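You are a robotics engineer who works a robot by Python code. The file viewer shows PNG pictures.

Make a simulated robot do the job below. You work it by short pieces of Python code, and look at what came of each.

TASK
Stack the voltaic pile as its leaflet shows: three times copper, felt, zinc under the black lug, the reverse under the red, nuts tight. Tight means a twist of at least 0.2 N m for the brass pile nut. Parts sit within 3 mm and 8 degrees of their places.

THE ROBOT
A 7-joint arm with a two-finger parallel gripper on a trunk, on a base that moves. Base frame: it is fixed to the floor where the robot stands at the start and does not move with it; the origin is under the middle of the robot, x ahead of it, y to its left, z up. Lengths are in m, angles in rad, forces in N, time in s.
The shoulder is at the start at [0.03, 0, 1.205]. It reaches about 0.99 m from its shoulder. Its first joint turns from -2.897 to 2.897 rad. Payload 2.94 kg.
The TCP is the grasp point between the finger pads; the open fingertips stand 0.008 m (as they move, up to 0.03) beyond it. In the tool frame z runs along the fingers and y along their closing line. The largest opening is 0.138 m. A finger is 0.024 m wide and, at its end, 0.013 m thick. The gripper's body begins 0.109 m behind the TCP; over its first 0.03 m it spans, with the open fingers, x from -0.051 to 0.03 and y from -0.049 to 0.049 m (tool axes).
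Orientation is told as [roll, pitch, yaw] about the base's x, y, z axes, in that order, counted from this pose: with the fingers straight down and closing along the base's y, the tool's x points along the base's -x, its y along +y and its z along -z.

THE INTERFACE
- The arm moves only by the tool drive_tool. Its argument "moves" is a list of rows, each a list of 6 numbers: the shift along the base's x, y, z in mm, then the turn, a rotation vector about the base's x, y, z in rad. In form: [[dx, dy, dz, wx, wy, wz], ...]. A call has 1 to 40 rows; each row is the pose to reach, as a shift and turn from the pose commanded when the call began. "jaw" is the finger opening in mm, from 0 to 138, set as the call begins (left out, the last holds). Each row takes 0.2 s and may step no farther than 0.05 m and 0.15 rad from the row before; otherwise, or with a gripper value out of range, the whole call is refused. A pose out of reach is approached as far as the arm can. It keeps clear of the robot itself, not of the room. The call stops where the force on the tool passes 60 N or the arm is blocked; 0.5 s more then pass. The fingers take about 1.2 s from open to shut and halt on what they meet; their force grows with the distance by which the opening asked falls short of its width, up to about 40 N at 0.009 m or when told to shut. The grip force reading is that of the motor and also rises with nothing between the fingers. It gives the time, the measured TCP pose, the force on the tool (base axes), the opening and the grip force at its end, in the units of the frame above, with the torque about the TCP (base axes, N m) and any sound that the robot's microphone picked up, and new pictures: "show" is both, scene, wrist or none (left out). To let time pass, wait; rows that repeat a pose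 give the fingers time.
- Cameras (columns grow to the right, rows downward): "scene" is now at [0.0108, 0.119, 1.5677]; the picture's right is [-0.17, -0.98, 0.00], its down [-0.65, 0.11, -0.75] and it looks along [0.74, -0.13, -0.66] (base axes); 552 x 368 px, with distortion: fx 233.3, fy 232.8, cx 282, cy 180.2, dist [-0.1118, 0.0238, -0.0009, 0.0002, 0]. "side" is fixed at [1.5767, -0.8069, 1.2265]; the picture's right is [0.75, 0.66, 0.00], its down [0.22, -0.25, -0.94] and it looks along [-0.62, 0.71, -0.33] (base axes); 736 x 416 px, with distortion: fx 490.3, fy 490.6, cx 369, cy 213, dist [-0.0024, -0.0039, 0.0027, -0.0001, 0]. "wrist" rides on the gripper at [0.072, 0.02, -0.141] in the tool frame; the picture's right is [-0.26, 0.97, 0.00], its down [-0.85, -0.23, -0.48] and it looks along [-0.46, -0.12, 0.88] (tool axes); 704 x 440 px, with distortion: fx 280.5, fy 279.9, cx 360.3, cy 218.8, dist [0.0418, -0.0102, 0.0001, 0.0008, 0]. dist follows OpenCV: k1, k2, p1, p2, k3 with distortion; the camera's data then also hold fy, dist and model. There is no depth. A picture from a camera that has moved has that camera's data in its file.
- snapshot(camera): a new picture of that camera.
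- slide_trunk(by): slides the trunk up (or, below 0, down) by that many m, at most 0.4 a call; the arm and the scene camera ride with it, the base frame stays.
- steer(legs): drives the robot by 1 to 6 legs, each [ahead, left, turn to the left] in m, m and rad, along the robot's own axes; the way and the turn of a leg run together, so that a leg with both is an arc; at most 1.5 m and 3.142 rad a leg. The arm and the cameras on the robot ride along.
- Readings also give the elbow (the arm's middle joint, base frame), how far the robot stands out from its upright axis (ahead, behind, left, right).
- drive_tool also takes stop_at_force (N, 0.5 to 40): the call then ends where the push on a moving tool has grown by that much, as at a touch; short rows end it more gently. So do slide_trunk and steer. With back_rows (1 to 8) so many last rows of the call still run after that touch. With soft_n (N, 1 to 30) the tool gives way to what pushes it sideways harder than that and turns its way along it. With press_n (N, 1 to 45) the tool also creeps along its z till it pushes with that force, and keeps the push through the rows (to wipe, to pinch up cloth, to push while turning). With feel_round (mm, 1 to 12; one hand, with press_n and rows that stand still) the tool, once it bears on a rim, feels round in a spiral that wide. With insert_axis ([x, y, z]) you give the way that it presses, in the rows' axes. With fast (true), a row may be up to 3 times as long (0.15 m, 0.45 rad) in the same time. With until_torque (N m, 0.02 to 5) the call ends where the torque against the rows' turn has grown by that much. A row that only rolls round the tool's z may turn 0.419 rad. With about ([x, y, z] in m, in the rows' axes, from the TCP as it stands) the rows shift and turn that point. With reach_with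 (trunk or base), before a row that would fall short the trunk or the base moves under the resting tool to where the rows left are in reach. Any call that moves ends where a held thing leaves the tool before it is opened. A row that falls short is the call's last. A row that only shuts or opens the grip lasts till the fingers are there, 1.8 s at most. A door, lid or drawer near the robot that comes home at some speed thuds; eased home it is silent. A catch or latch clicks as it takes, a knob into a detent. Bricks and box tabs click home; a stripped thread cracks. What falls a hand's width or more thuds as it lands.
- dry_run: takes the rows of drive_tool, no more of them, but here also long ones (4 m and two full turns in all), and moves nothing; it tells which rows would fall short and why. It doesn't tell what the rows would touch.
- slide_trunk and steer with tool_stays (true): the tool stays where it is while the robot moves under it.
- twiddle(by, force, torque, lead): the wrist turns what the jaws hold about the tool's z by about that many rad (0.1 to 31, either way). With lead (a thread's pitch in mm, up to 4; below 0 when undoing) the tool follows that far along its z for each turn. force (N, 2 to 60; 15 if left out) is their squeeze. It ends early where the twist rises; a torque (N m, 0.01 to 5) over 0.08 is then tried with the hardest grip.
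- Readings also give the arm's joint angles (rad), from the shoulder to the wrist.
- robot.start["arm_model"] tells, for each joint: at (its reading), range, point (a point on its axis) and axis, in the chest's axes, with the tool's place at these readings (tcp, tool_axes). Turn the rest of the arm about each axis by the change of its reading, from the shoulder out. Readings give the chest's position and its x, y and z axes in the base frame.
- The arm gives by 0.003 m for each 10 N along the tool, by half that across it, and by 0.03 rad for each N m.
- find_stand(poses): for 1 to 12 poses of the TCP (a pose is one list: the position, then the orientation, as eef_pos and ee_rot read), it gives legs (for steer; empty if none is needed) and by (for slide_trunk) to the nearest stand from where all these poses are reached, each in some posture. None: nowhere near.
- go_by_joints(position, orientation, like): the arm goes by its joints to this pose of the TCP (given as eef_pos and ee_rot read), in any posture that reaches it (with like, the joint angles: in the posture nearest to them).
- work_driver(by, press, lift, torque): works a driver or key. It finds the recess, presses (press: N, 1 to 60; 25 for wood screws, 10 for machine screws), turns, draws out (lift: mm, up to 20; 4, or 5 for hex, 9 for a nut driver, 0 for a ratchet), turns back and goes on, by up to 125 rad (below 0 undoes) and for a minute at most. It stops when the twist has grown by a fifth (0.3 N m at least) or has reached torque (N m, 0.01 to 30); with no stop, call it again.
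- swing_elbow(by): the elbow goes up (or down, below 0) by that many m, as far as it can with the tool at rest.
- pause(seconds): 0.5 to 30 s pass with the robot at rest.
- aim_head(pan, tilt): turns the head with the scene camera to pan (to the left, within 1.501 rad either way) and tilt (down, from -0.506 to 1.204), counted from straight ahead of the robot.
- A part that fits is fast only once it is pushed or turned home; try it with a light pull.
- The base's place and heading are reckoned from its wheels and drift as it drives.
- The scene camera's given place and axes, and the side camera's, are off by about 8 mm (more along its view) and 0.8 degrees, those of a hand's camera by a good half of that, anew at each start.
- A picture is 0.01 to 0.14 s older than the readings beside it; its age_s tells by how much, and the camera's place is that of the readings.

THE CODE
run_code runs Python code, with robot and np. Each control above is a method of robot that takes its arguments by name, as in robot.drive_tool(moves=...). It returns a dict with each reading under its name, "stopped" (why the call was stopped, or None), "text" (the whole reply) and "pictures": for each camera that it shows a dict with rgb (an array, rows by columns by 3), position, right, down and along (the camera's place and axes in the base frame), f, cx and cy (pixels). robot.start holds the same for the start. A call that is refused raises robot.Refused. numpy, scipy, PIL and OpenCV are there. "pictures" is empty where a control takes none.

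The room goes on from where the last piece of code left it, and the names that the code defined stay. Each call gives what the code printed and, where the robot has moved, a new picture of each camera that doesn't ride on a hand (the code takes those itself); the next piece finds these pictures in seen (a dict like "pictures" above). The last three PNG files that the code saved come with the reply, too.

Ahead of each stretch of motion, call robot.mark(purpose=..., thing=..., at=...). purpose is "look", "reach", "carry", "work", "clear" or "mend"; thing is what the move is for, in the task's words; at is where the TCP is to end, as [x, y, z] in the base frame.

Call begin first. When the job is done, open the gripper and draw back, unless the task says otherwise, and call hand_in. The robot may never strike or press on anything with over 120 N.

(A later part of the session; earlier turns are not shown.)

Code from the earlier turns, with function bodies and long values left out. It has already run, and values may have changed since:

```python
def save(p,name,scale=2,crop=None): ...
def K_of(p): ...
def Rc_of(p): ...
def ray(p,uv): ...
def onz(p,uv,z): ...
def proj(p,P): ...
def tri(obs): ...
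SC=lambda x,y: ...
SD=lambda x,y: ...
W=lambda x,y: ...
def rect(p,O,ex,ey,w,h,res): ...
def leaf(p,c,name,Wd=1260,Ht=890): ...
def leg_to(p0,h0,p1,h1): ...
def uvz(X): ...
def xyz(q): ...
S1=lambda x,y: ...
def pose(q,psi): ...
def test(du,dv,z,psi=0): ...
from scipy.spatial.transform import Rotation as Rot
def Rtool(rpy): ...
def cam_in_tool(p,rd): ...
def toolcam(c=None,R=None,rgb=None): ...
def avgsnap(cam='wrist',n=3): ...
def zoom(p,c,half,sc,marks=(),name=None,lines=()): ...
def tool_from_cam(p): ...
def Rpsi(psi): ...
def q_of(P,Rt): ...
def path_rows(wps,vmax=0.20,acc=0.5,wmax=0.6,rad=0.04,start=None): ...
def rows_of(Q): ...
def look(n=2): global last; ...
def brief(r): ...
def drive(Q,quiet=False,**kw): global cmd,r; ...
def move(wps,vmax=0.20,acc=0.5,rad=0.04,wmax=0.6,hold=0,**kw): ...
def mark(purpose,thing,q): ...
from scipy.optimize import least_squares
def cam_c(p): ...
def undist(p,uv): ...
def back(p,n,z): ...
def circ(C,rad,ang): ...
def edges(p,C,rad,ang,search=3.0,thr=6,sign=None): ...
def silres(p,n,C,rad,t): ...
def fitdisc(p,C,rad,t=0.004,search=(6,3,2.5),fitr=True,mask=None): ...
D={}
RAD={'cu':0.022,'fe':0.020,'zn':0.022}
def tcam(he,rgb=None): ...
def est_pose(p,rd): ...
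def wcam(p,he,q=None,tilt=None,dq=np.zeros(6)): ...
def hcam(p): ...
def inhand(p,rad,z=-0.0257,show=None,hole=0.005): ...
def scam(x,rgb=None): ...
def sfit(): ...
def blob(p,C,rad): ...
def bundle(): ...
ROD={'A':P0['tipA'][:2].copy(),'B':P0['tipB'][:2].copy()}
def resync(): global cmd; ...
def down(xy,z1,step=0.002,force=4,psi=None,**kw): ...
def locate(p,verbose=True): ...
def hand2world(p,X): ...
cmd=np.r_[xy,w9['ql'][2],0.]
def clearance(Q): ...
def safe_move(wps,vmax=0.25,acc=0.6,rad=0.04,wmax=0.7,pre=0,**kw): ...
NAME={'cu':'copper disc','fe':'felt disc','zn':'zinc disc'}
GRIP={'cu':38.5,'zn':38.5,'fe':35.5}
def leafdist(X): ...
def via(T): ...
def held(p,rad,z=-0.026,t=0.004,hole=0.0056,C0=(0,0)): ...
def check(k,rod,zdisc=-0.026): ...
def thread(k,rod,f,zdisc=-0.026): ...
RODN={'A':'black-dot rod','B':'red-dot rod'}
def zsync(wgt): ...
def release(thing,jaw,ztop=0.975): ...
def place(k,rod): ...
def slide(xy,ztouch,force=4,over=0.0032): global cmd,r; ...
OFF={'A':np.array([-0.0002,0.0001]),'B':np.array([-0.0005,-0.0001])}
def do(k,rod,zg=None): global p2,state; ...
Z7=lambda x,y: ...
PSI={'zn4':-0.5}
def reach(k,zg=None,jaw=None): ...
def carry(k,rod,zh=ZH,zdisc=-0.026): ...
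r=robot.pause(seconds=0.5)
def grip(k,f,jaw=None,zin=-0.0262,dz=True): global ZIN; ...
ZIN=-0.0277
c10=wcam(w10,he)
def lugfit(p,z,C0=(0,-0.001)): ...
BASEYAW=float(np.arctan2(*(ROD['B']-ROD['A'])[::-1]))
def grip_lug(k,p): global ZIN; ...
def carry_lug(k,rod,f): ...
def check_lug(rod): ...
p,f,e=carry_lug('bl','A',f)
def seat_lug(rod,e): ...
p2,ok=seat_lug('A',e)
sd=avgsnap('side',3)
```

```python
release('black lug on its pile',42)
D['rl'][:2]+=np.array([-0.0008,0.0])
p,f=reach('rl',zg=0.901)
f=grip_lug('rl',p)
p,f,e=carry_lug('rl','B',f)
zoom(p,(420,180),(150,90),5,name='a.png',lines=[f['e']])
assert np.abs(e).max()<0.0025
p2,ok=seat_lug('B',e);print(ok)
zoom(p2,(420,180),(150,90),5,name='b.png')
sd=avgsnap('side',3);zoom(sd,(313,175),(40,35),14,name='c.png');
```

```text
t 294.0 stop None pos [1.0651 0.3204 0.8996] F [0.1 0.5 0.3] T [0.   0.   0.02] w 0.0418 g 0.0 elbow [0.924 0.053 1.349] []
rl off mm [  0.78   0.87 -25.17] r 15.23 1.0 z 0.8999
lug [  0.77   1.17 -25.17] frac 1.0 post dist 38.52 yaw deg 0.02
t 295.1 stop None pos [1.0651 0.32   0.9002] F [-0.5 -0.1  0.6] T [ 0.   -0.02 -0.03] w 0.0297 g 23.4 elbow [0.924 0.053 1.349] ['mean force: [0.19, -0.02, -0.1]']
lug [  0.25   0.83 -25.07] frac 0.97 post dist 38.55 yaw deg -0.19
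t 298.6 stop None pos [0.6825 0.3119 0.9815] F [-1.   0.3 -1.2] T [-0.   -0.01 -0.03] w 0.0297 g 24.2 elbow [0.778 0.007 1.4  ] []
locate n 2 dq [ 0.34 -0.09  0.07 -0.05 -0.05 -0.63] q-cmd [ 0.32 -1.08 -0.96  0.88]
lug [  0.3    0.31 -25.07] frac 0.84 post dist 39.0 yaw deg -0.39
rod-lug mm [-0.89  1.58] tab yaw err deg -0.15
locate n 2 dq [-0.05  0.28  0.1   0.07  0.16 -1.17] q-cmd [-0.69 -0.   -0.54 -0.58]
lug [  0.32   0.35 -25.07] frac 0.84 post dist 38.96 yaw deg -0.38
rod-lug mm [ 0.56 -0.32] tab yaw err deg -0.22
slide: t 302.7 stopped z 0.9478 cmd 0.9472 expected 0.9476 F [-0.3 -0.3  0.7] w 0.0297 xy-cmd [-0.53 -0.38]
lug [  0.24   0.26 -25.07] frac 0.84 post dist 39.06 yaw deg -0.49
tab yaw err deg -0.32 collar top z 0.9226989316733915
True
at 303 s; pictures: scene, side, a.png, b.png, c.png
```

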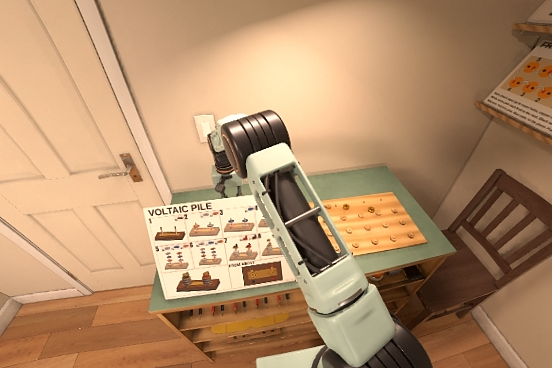

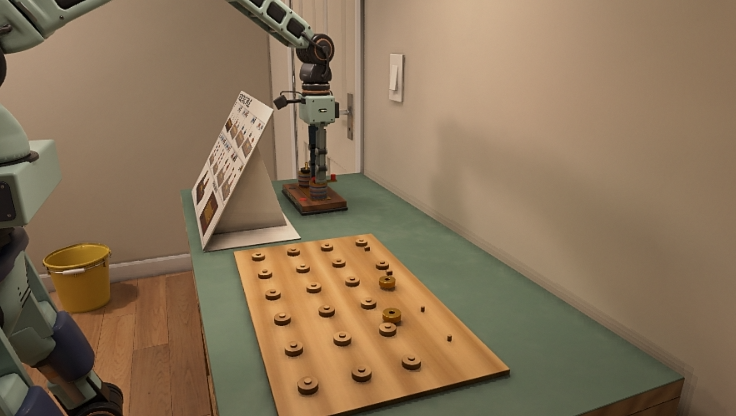

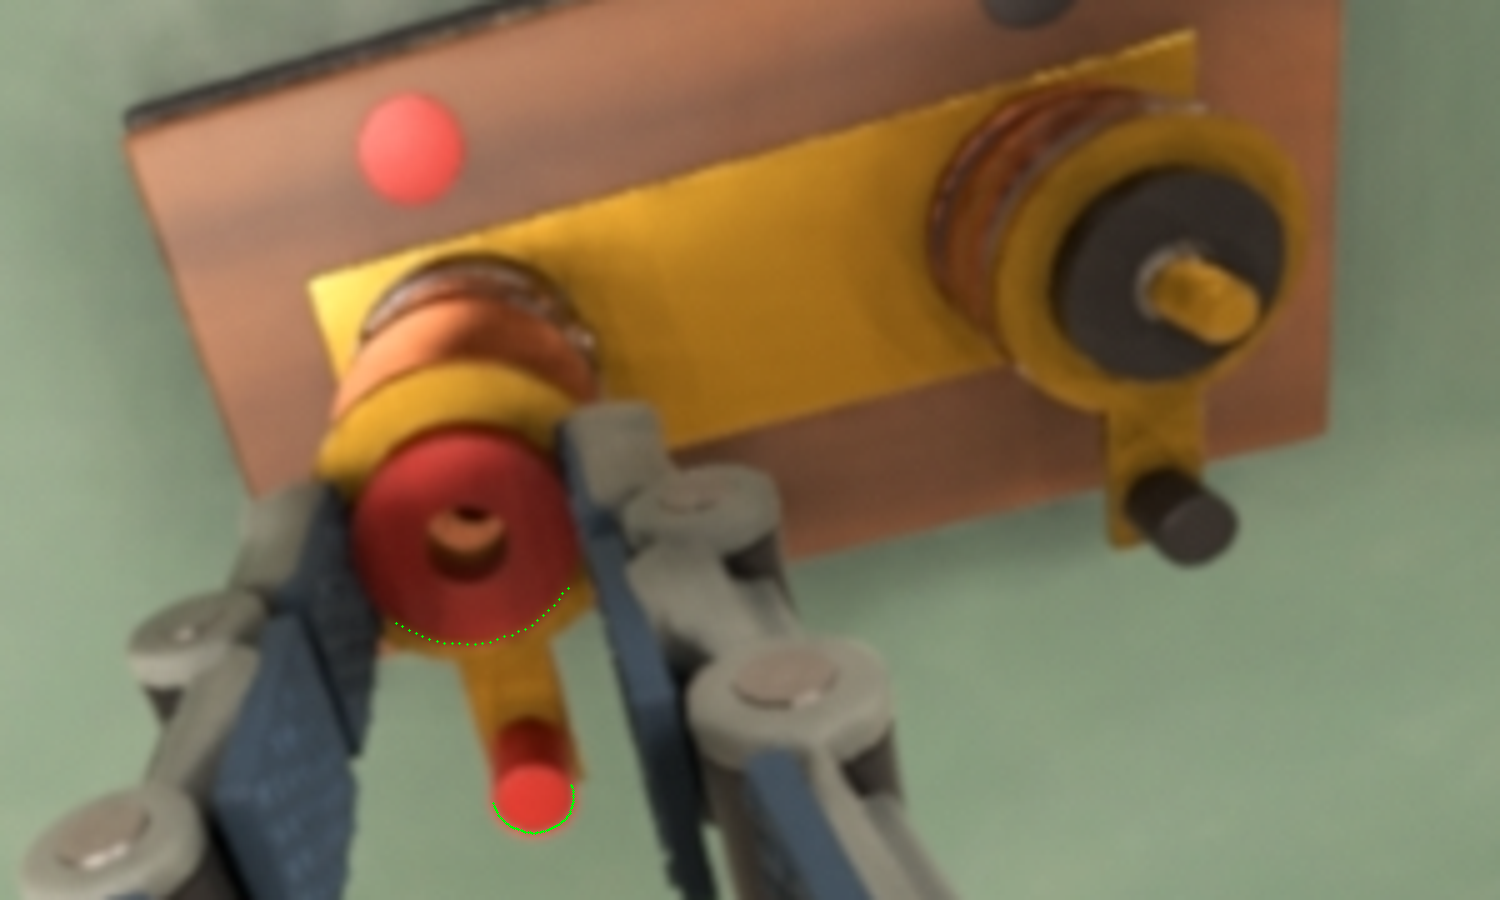

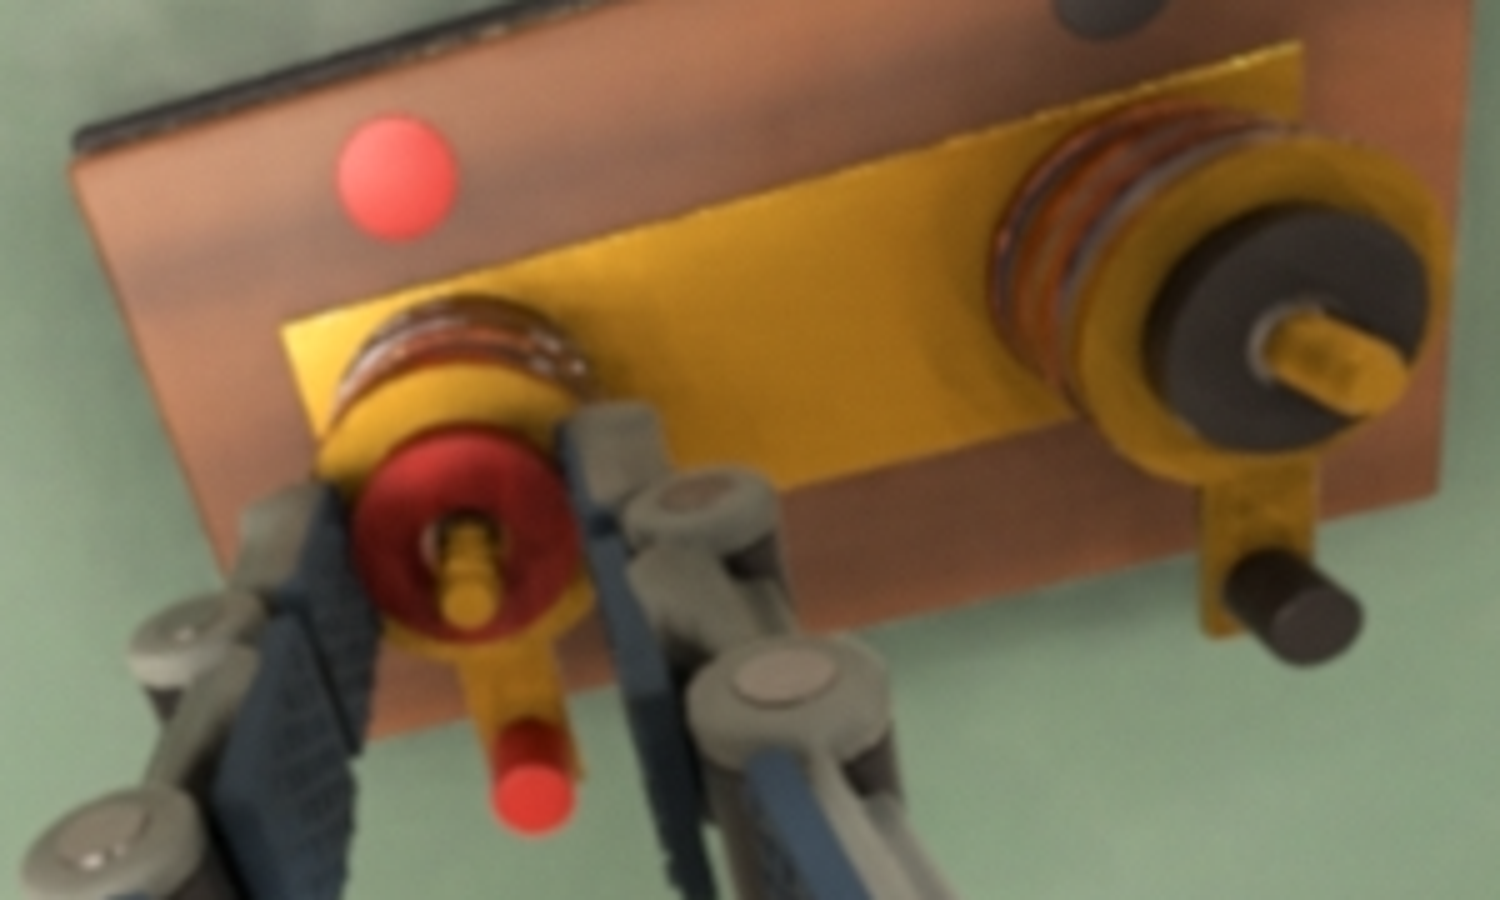

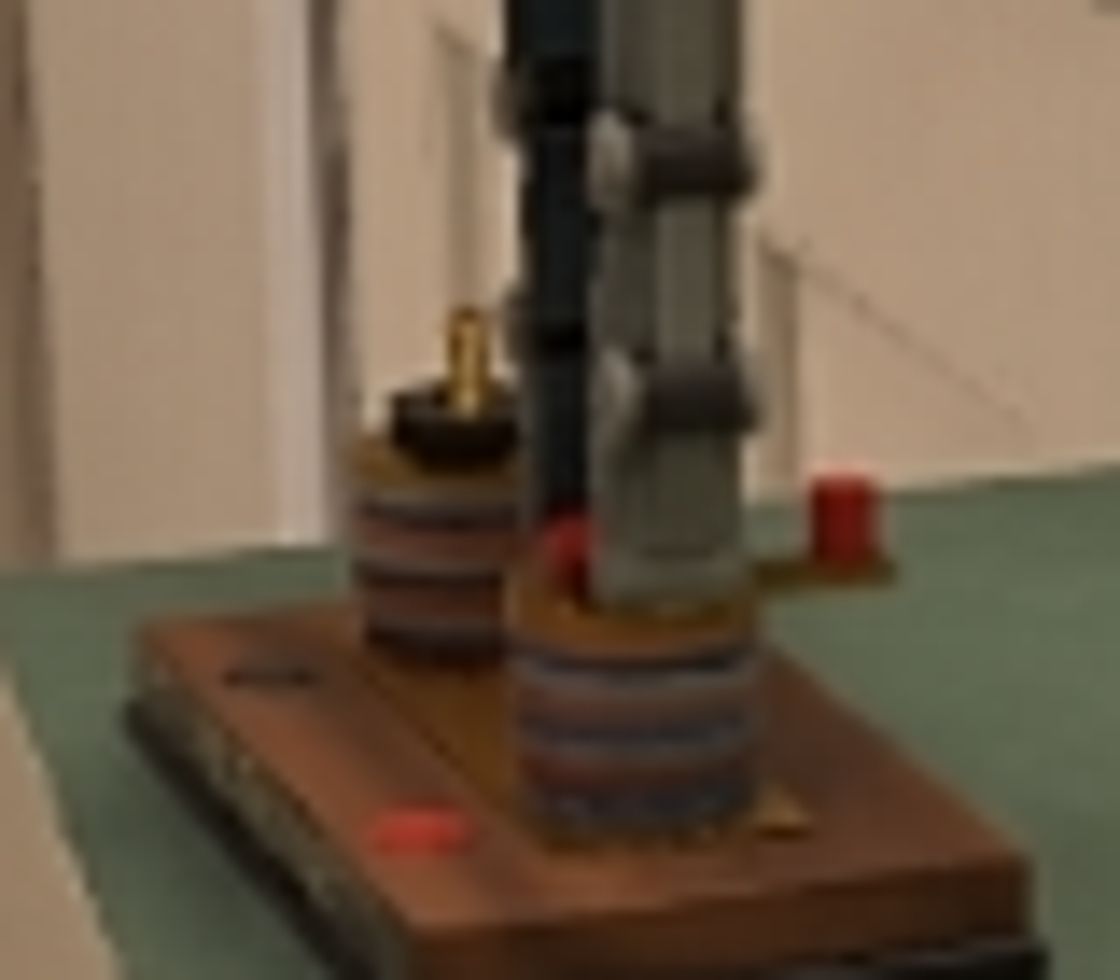

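```python
D['n1']=np.array([1.1342,0.2996,0.868]);D['n2']=np.array([1.232,0.2642,0.8678])
NAME.update(n1='brass pile nut',n2='brass pile nut');RAD.update(n1=0.0131,n2=0.0131)
def flats(c,C):
    ang=np.linspace(0,2*np.pi,180,endpoint=False);e,i=edges(c,C,0.0131,ang,2.0)
    X=back(c,undist(c,e),C[2])-C;a=np.arctan2(X[:,1],X[:,0]);rr=np.hypot(X[:,0],X[:,1])
    A=np.c_[np.ones(len(a)),np.cos(a),np.sin(a),np.cos(2*a),np.sin(2*a),np.cos(12*a),np.sin(12*a)]
    so=least_squares(lambda x:(A@x-rr*1000),np.r_[13,np.zeros(6)],loss='cauchy',f_scale=0.15);x=so.x
    return (np.arctan2(x[6],x[5])/12+np.pi/12)%(np.pi/6),np.hypot(x[5],x[6]),x[0]
for k in ('n1','n2'): print(k,flats(c10,D[k]))
fl=flats(c10,D['n1'])[0];PSI['n1']=fl+np.round((0.6-fl)/(np.pi/6))*np.pi/6
fl=flats(c10,D['n2'])[0];PSI['n2']=fl+np.round((1.0-fl)/(np.pi/6))*np.pi/6;print(PSI)
release('red lug on its pile',40)
p,f=reach('n1',zg=0.8948)
zoom(p,(365,200),(80,60),8,name='a.png',lines=[f['e']]);
```

```text
n1 (np.float64(0.44526489422788557), np.float64(0.1495591406165866), np.float64(13.199024609620771))
n2 (np.float64(0.03736334193281646), np.float64(0.1728603683171203), np.float64(12.96984268037975))
{'zn4': -0.5, 'bl': -1.5877963267948965, 'rl': -1.5877963267948965, 'n1': np.float64(0.44526489422788557), 'n2': np.float64(1.0845608931294142)}
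t 307.1 stop None pos [1.1344 0.2997 0.8974] F [ 0.1 -0.8 -0.3] T [ 0.   -0.04  0.01] w 0.0398 g 0.1 elbow [1.018 0.026 1.361] []
n1 off mm [  0.18   0.17 -28.71] r 13.33 0.9 z 0.8967
at 307 s; pictures: scene, side, a.png
```

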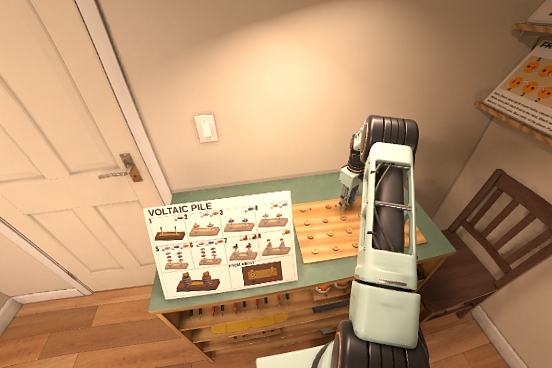

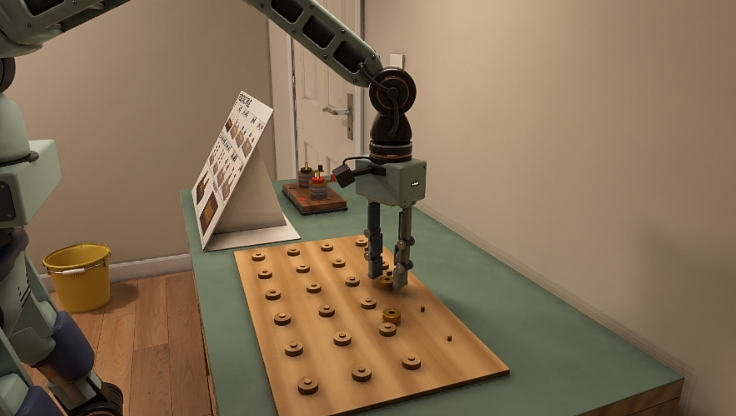

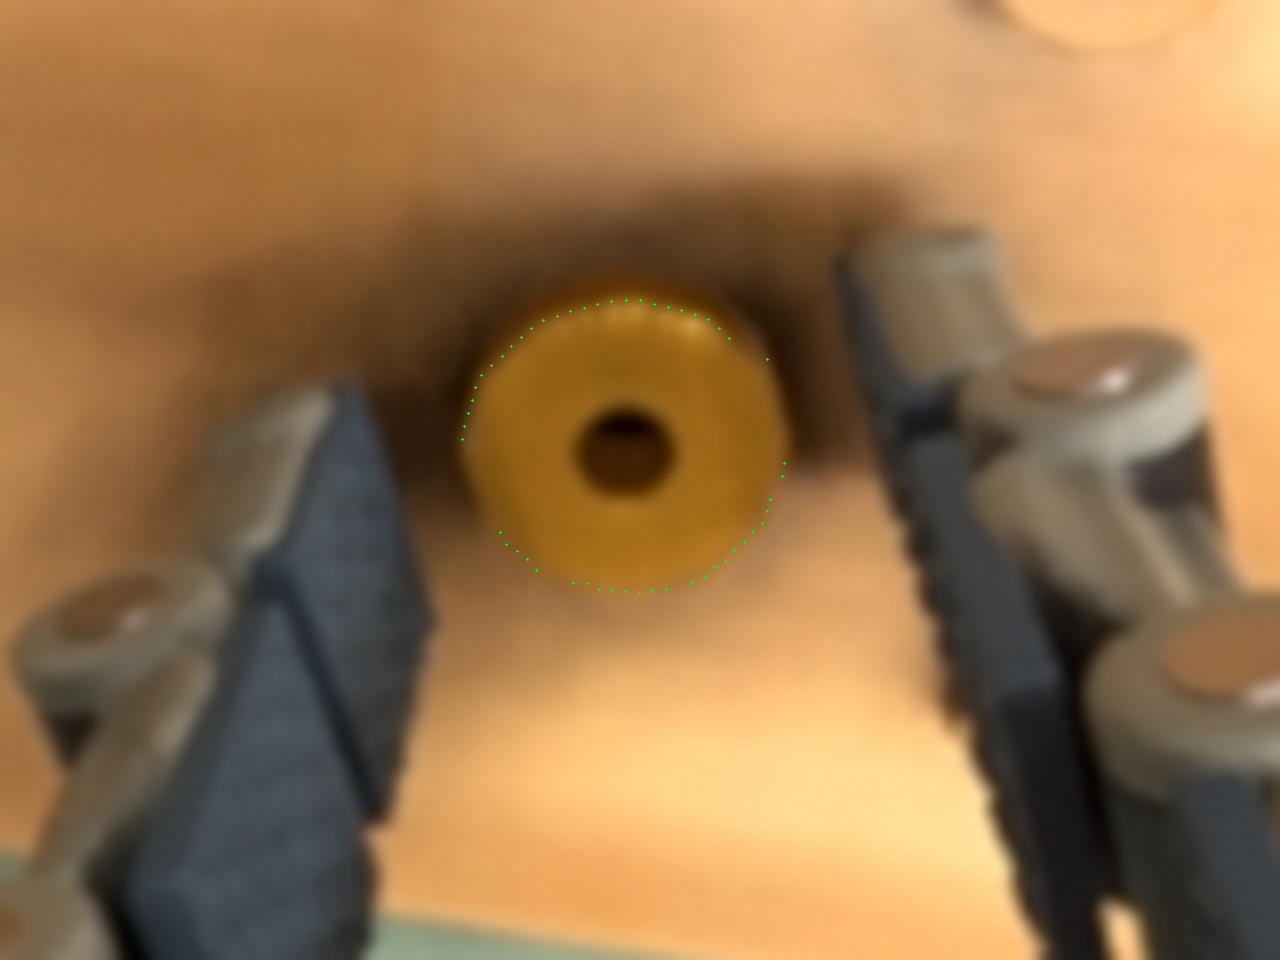

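```python
def nutfit(p,z,C0=(0.0003,0)):
    c=hcam(p);C=np.array([*C0,z]);ang=np.linspace(0,2*np.pi,90,endpoint=False)
    far=ang[(np.sin(ang)>0.15)&(np.abs(np.cos(ang))<0.92)];near=ang[(np.sin(ang)<-0.15)&(np.abs(np.cos(ang))<0.92)]
    for sr in (4,2.5,2):
        e1,_=edges(c,C,0.0133,far,sr,thr=4);n1=undist(c,e1) if len(e1) else np.zeros((0,3))
        e2,_=edges(c,C,0.0042,ang[::2],min(sr,2.5),thr=4);n2=undist(c,e2) if len(e2) else np.zeros((0,3))
        g=lambda x:np.r_[silres(c,n1,np.r_[x[:2],z],0.0133,0),silres(c,n2,np.r_[x[:2],z],x[2],0),(x[2]-0.0042)]*1000
        so=least_squares(g,np.r_[C[:2],0.0042],loss='cauchy',f_scale=0.25,x_scale=0.001);C[:2]=so.x[:2]
    ok=np.abs(g(so.x)[:-1])<0.45
    print('nut',(C*1000).round(2),'hole r',round(so.x[2]*1000,2),'frac',round(ok.sum()/(len(far)+45),2))
    return dict(C=C,e=np.vstack([e1,e2])[ok],frac=ok.sum()/(len(far)+45))
def grip_nut(k,p):
    global ZIN
    f=nutfit(p,D[k][2]-p['qe'][2])
    d=f['C']-np.array([0.0003,0,-0.0262]);assert np.abs(d).max()<0.004
    q=cmd.copy();q[:3]+=Rot.from_euler('z',cmd[3]).apply(d)*np.array([.8,.8,1])
    drive([q,q],quiet=True) if abs(d[2])>0.002 else None
    drive([q] if abs(d[2])>0.002 else [q,q,q],jaw=20)
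    p=look(2);est_pose(p,r);ZIN=D[k][2]-p['qe'][2]
    assert r['grip_force']>12 and r['width']>0.024
    return p,nutfit(p,ZIN)
def check_nut(rod):
    p=look(2);est_pose(p,r);locate(p);f=nutfit(p,ZIN)
    e=ROD[rod]-hand2world(p,f['C'])[:2];print('rod-nut mm',(e*1000).round(2),'nut top z',round(p['ql'][2]+ZIN,4),'tilt',p['tl'])
    return p,f,e
def carry_nut(k,rod,f,psi=0.75):
    T=ROD[rod]-Rot.from_euler('z',psi).apply(f['C'])[:2]-OFF[rod]
    mark('carry','brass pile nut onto the '+RODN[rod],(*T,0.973))
    safe_move([(cmd[0],cmd[1],0.985,cmd[3]),(0.93,0.325,0.995,psi),(*T,1.0,psi),(*T,0.983,psi)],rad=[0.05,0.08,0.015])
    assert not r['stopped']
    return check_nut(rod)
p,f=grip_nut('n1',p)
zoom(p,(365,200),(60,45),8,name='a.png',lines=[f['e']])
assert -0.028<ZIN<-0.0245
p,f,e=carry_nut('n1','A',f)
zoom(p,(340,180),(120,90),5,name='b.png',lines=[f['e']])
sd=avgsnap('side',3);zoom(sd,(313,170),(40,35),14,name='c.png');print(r['text'])
```

```text
nut [  0.26   0.32 -28.71] hole r 4.1 frac 0.94
t 308.6 stop None pos [1.134  0.2999 0.8935] F [-0.4 -0.2 -0.3] T [ 0.02 -0.02 -0.04] w 0.0257 g 23.1 elbow [1.02  0.029 1.355] ['mean force: [-0.02, -0.22, -0.04]']
nut [  0.27  -0.24 -24.84] hole r 4.1 frac 0.95
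t 312.3 stop None pos [0.5785 0.31   0.9833] F [-0.   0.1 -0.9] T [ 0.02 -0.02 -0.03] w 0.0257 g 23.5 elbow [0.746 0.019 1.358] []
locate n 2 dq [ 0.26  0.82  0.14  0.32 -0.1  -0.72] q-cmd [ 0.13 -1.22  0.19 -2.25]
nut [  0.25  -0.35 -24.84] hole r 4.06 frac 0.85
rod-nut mm [-0.37  1.41] nut top z 0.9583 tilt [0.0002 0.0006]
t: 312.3
eef_pos: [0.6562, 0.0111, 0.9833]
ee_rot: [0.0, -0.002, 1.844]
wrist_force: [0.0, 0.1, -0.9]
torque: [0.01, -0.03, -0.03]
width: 0.0257
grip_force: 23.5
joint angles: [-0.447, 1.045, 0.103, 0.92, -0.096, 1.178, -0.215]
elbow: [0.6719, -0.3242, 1.3579]
joints allow a turn about the tool's z of: [3.491, -2.967]
trunk travel left (down, up): [-0.427, 0.027]
robot x, y, heading: [0.6525, -0.6784, 1.094]
stands out: [0.67, 0.283, 0.37, 0.283]
chest position: [0.6516, -0.6808, 1.2052]
chest axes: [[0.4595, 0.8882, 0.0], [-0.8882, 0.4595, -0.0001], [-0.0001, 0.0, 1.0]]
head pan, tilt: [-0.175, 0.716]
at 312 s; pictures: scene, side, a.png, b.png, c.png
```

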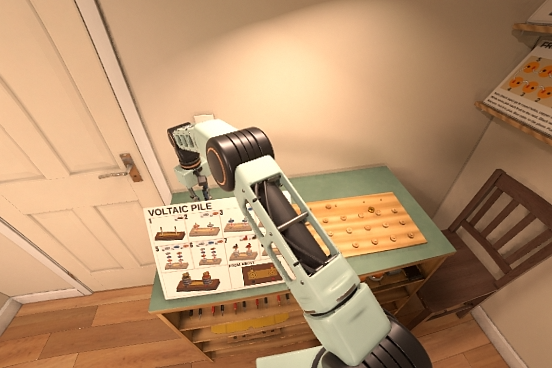

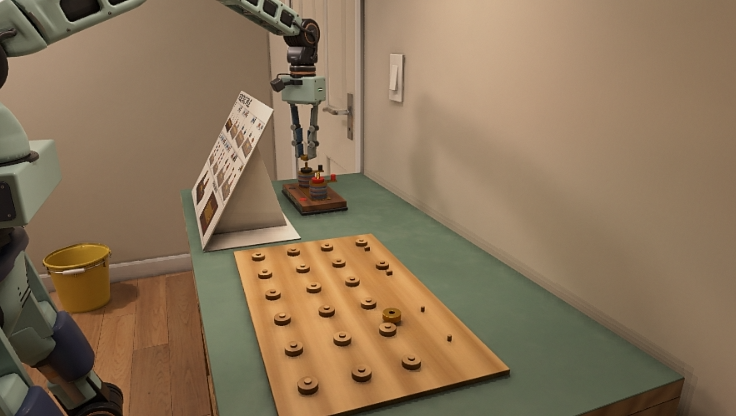

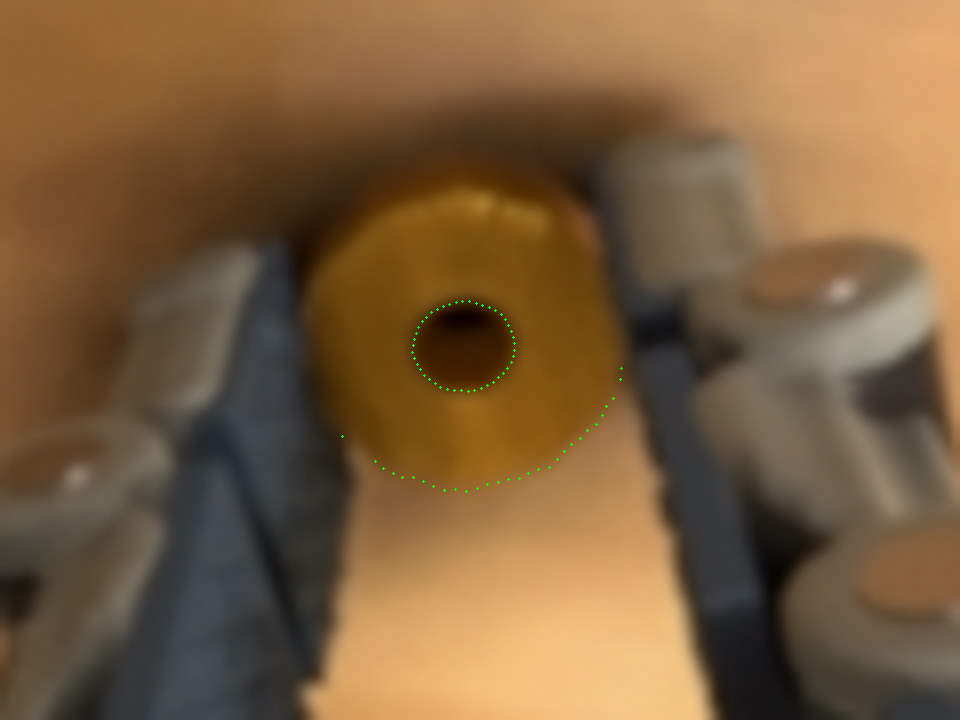

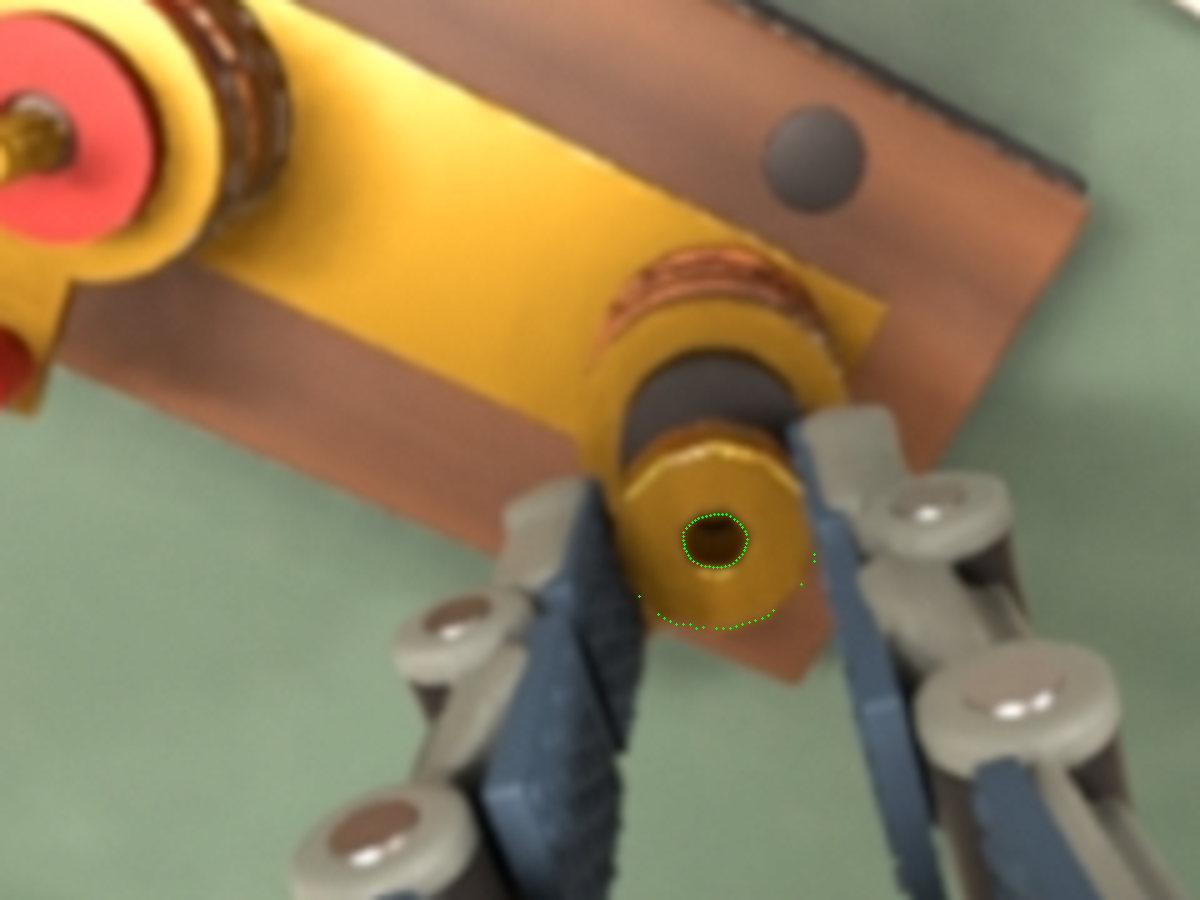

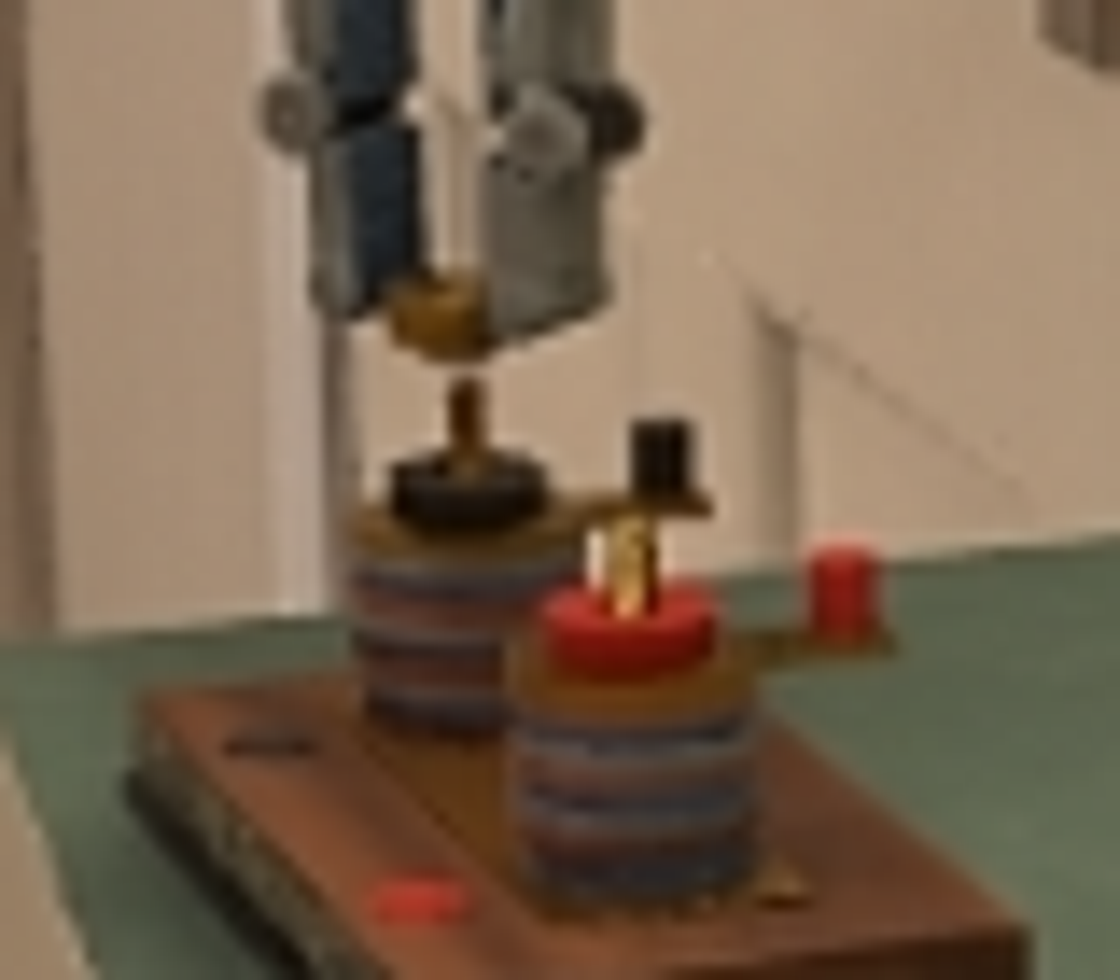

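```python
def set_nut(rod,e):
    global cmd
    xy=cmd[:2]+0.55*e
    zt=0.9403+0.0115-ZIN
    drive([np.r_[xy,z,cmd[3]] for z in (cmd[2]-0.0015,(cmd[2]-0.0015+zt+0.002)/2,zt+0.002)],stop_at_force=3,quiet=True)
    assert not r['stopped']
    p,f,e=check_nut(rod);assert np.abs(e).max()<0.002
    cmd[2]+=0.5*(p['ql'][2]-cmd[2])
    xy=cmd[:2]+0.9*e
    drive([np.r_[xy,z,cmd[3]] for z in np.arange(cmd[2]-0.0005,zt-0.010,-0.001)],stop_at_force=3,quiet=True)
    if r['stopped']: zsync(1.0)
    p,f,e=check_nut(rod);print('sunk mm',round((zt-p['ql'][2])*1000,2))
    return p,f,e
p,f,e=set_nut('A',e)
zoom(p,(365,200),(60,45),8,name='a.png',lines=[f['e']])
sd=avgsnap('side',3);zoom(sd,(313,170),(40,35),14,name='c.png');
```

```text
locate n 2 dq [ 0.79  0.01  0.17 -0.04 -0.32 -1.28] q-cmd [ 0.65 -0.4  -0.15 -1.98]
nut [  0.24  -0.38 -24.84] hole r 4.07 frac 0.85
rod-nut mm [-0.73 -0.14] nut top z 0.9537 tilt [-0.0005 -0.0003]
locate n 2 dq [ 0.84 -0.43  0.11 -0.19 -0.28 -1.58] q-cmd [ 0.58 -0.15  1.35 -2.79]
nut [  0.11  -0.56 -24.84] hole r 4.26 frac 0.91
rod-nut mm [ 0.01 -0.09] nut top z 0.9436 tilt [0.001  0.0011]
sunk mm 8.23
at 316 s; pictures: scene, side, a.png, c.png
```

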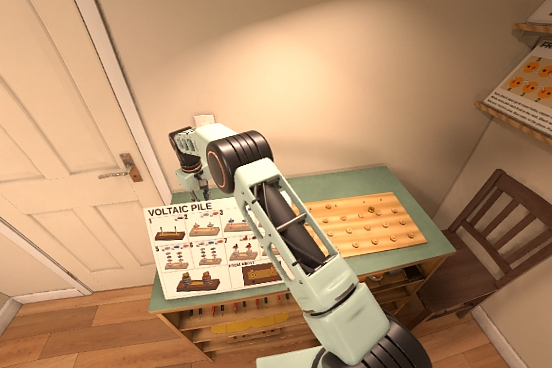

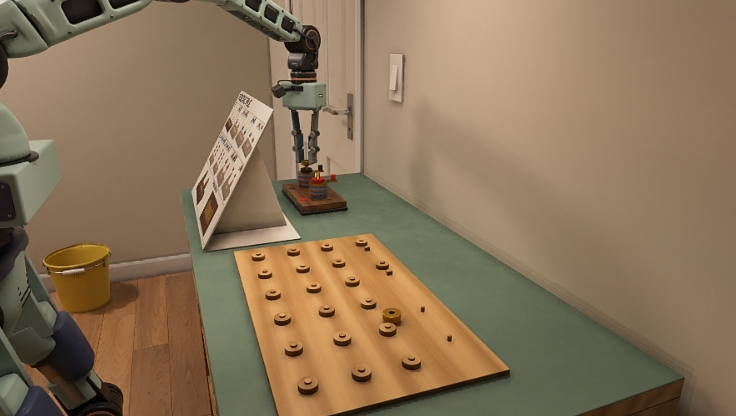

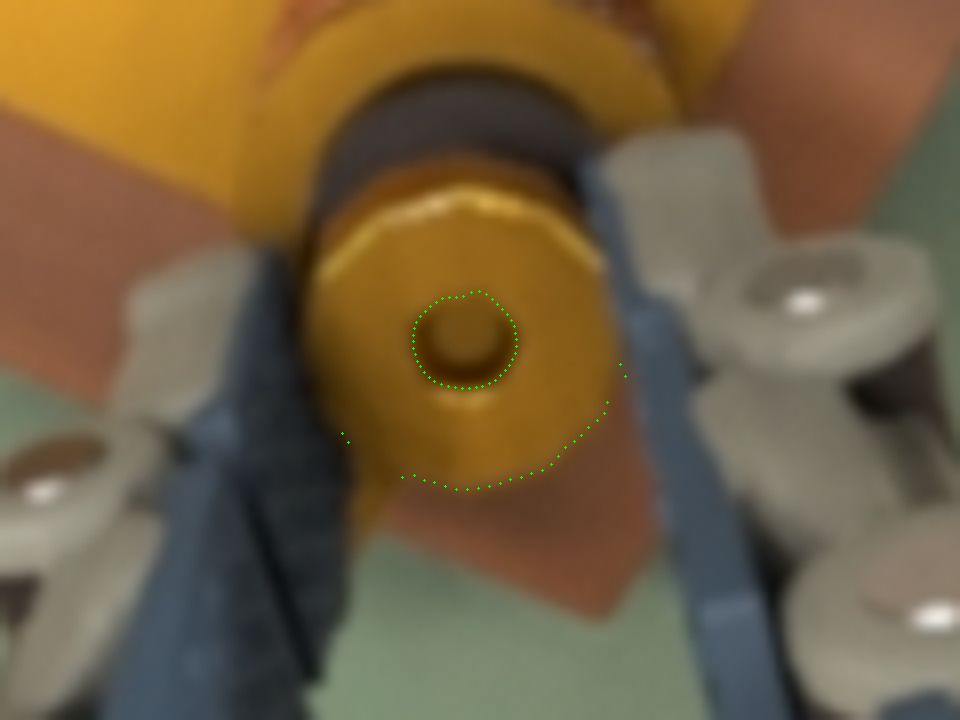

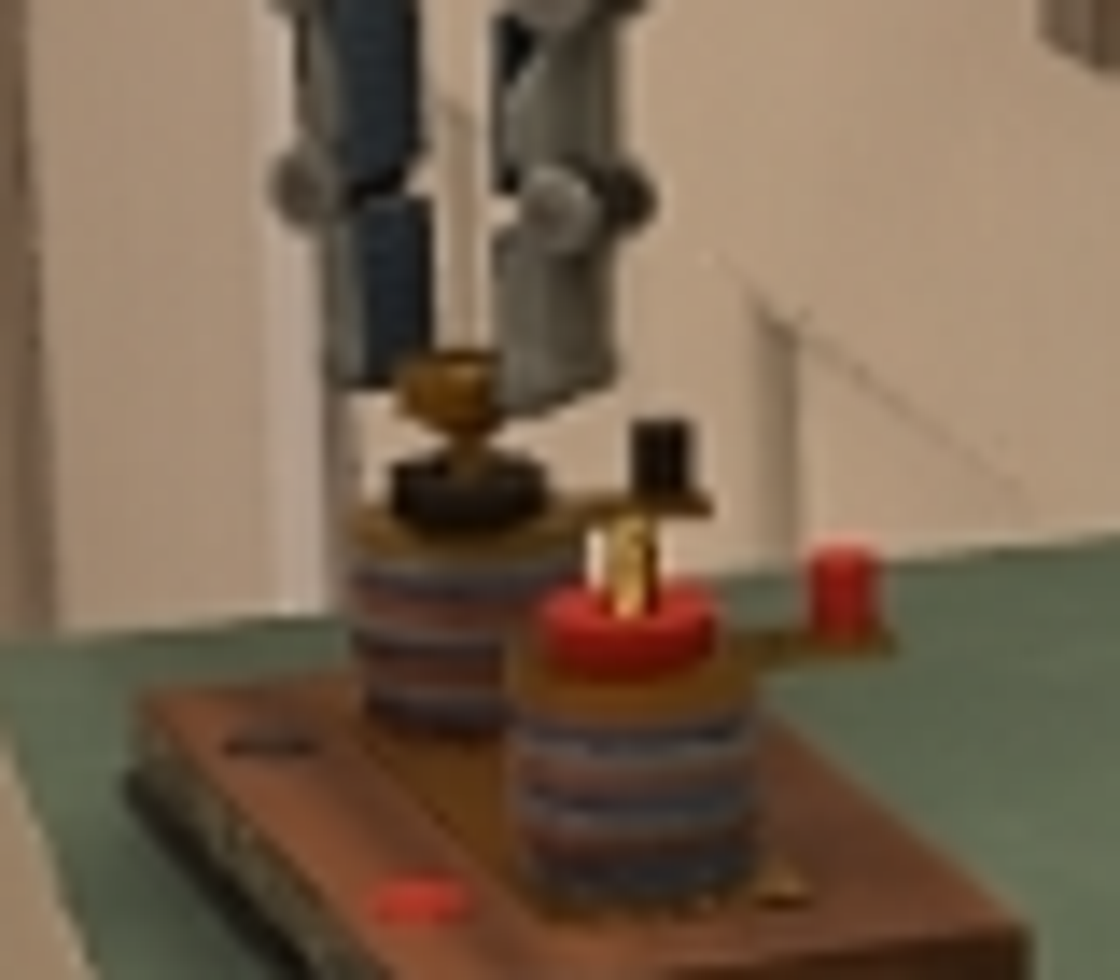

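```python
print(r['text']);print(cmd)
```

```text
t: 315.9
eef_pos: [0.6561, 0.0138, 0.9685]
ee_rot: [0.0, -0.002, 1.844]
wrist_force: [0.1, 0.8, -0.3]
torque: [0.01, 0.01, 0.01]
width: 0.0257
grip_force: 23.5
joint angles: [-0.447, 1.072, 0.103, 0.915, -0.098, 1.159, -0.216]
elbow: [0.6732, -0.3226, 1.3535]
joints allow a turn about the tool's z of: [3.491, -2.967]
trunk travel left (down, up): [-0.427, 0.027]
robot x, y, heading: [0.6525, -0.6783, 1.094]
stands out: [0.672, 0.283, 0.37, 0.283]
chest position: [0.6517, -0.6807, 1.2052]
chest axes: [[0.4595, 0.8882, -0.0001], [-0.8882, 0.4595, 0.0], [0.0, 0.0001, 1.0]]
head pan, tilt: [-0.175, 0.716]
[0.5778 0.3124 0.9671 0.75  ]
at 316 s; pictures: none, as the robot has not moved
```

```python
drive([np.r_[cmd[:2],z,cmd[3]] for z in np.arange(cmd[2]-0.001,0.956,-0.001)],stop_at_force=3)
if r['stopped']: zsync(1.0)
p,f,e=check_nut('A')
zoom(p,(365,200),(60,45),8,name='a.png',lines=[f['e']])
sd=avgsnap('side',3);zoom(sd,(313,170),(40,35),14,name='c.png');
```

```text
STOPPED t: 317.4
eef_pos: [0.6566, 0.0135, 0.9668]
ee_rot: [0.0, -0.002, 1.844]
wrist_force: [-0.1, -0.8, 0.5]
torque: [-0.02, 0.03, 0.01]
width: 0.0257
grip_force: 21.8
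joint angles: [-0.447, 1.072, 0.103, 0.916, -0.098, 1.155, -0.215]
elbow: [0.6734, -0.3197, 1.3472]
joints allow a turn about the tool's z of: [3.491, -2.967]
trunk travel left (down, up): [-0.427, 0.027]
robot x, y, heading: [0.6525, -0.6783, 1.094]
stands out: [0.671, 0.283, 0.37, 0.283]
chest position: [0.6517, -0.6808, 1.2052]
chest axes: [[0.4595, 0.8882, 0.0], [-0.8882, 0.4595, 0.0], [0.0, 0.0, 1.0]]
head pan, tilt: [-0.175, 0.716]
stopped in row 5: the force on the tool changed by as much as was asked; the commanded pose now lies on the row's line, as far along as the tool got
locate n 2 dq [ 0.33 -0.5   0.19 -0.23 -0.13 -1.23] q-cmd [ 0.6  -0.47  0.19 -2.29]
nut [  0.14  -0.35 -24.84] hole r 4.3 frac 0.77
rod-nut mm [0.09 0.09] nut top z 0.9418 tilt [0.0001 0.0003]
at 317 s; pictures: scene, side, a.png, c.png
```

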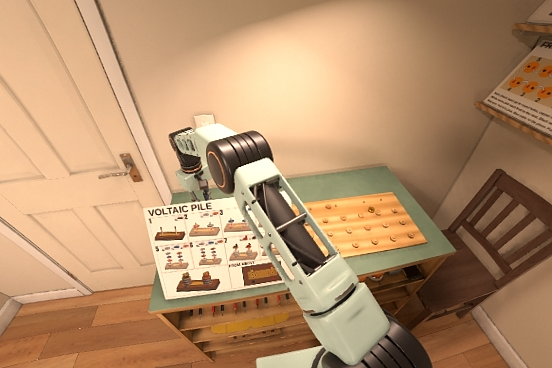

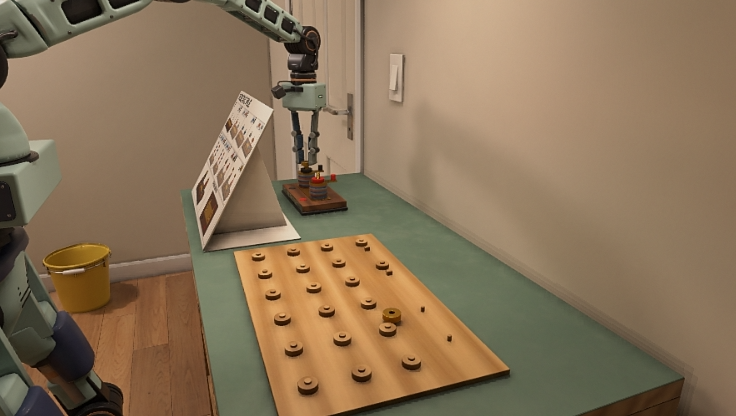

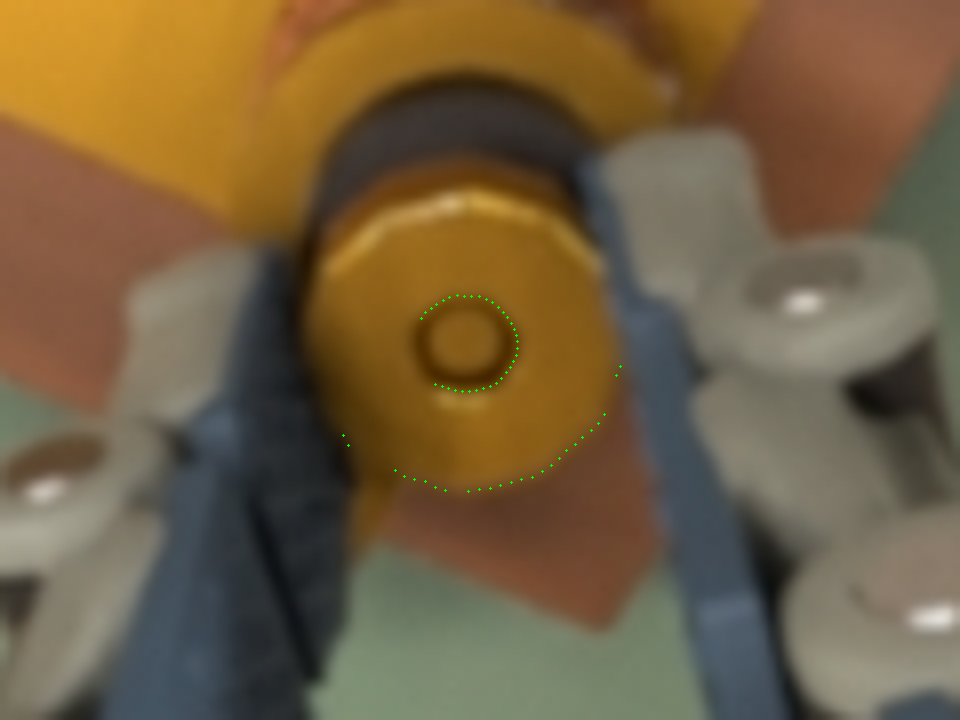

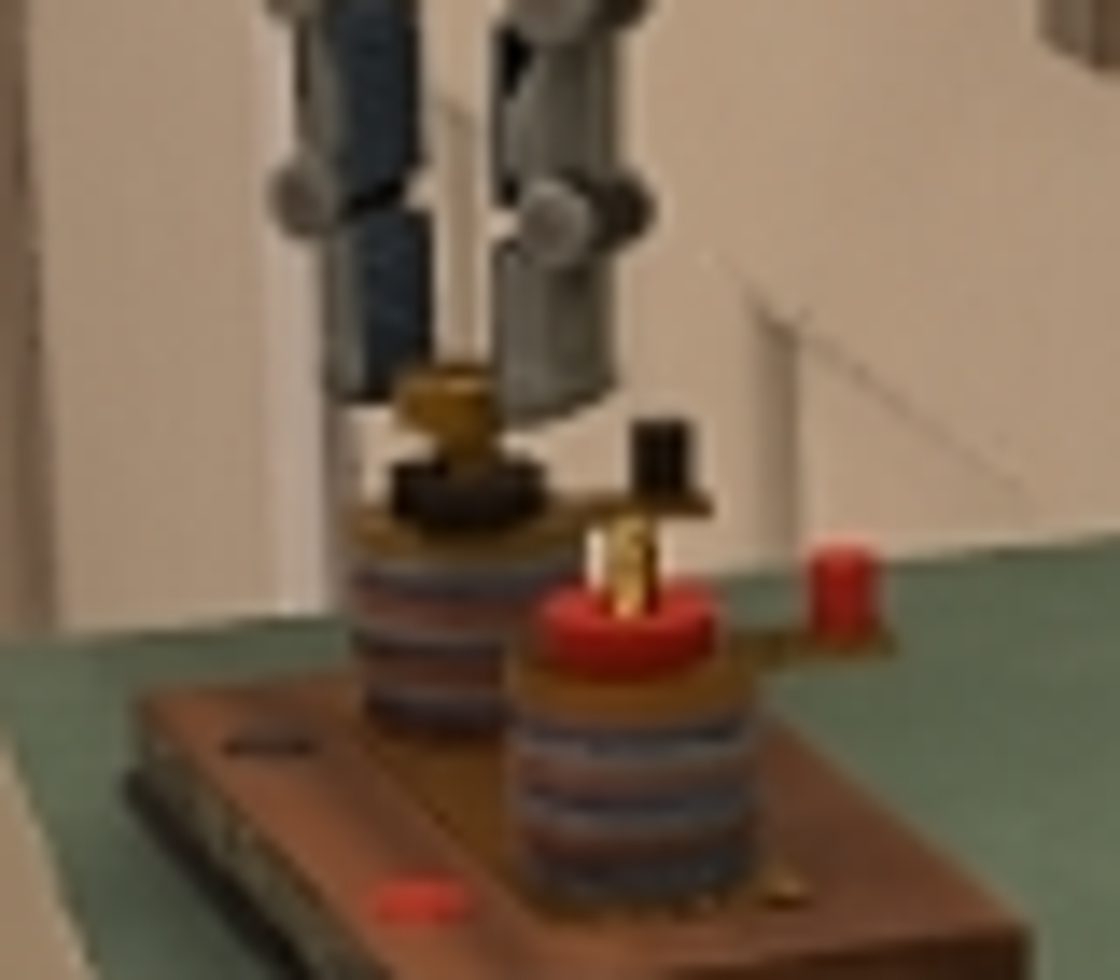

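```python
mark('work','brass pile nut on the black pile',(*ROD['A'],0.96))
r=robot.twiddle(by=12.6,force=15,torque=0.3,lead=1.25);print(r['text'])
p=look(3);est_pose(p,r);locate(p);print(p['ql'])
zoom(p,(365,200),(100,80),6,name='a.png')
sd=avgsnap('side',3);zoom(sd,(313,170),(40,35),14,name='c.png');
```

```text
t: 361.8
eef_pos: [0.6558, 0.0126, 0.9633]
ee_rot: [-0.01, -0.001, 1.805]
wrist_force: [-0.2, -0.7, -0.1]
mean force: [-0.05, -0.04, 0.04]
torque: [0.0, 0.0, 0.01]
width: 0.0392
grip_force: 0.1
joint angles: [-0.436, 1.075, 0.136, 0.925, -0.14, 1.147, -0.152]
elbow: [0.6747, -0.3221, 1.3473]
trunk travel left (down, up): [-0.427, 0.027]
robot x, y, heading: [0.6525, -0.6783, 1.094]
stands out: [0.67, 0.283, 0.372, 0.283]
chest position: [0.6517, -0.6807, 1.2052]
chest axes: [[0.4595, 0.8882, 0.0], [-0.8882, 0.4595, 0.0], [0.0, 0.0, 1.0]]
head pan, tilt: [-0.175, 0.716]
fingers rolled: 12.601
strokes: 6
locate n 2 dq [ 0.61 -0.03  0.09 -0.03 -0.19 -0.93] q-cmd [  0.5   -0.8   -3.04 -41.85]
[0.5783 0.3116 0.9634 0.7081]
at 362 s; pictures: scene, side, a.png, c.png
```

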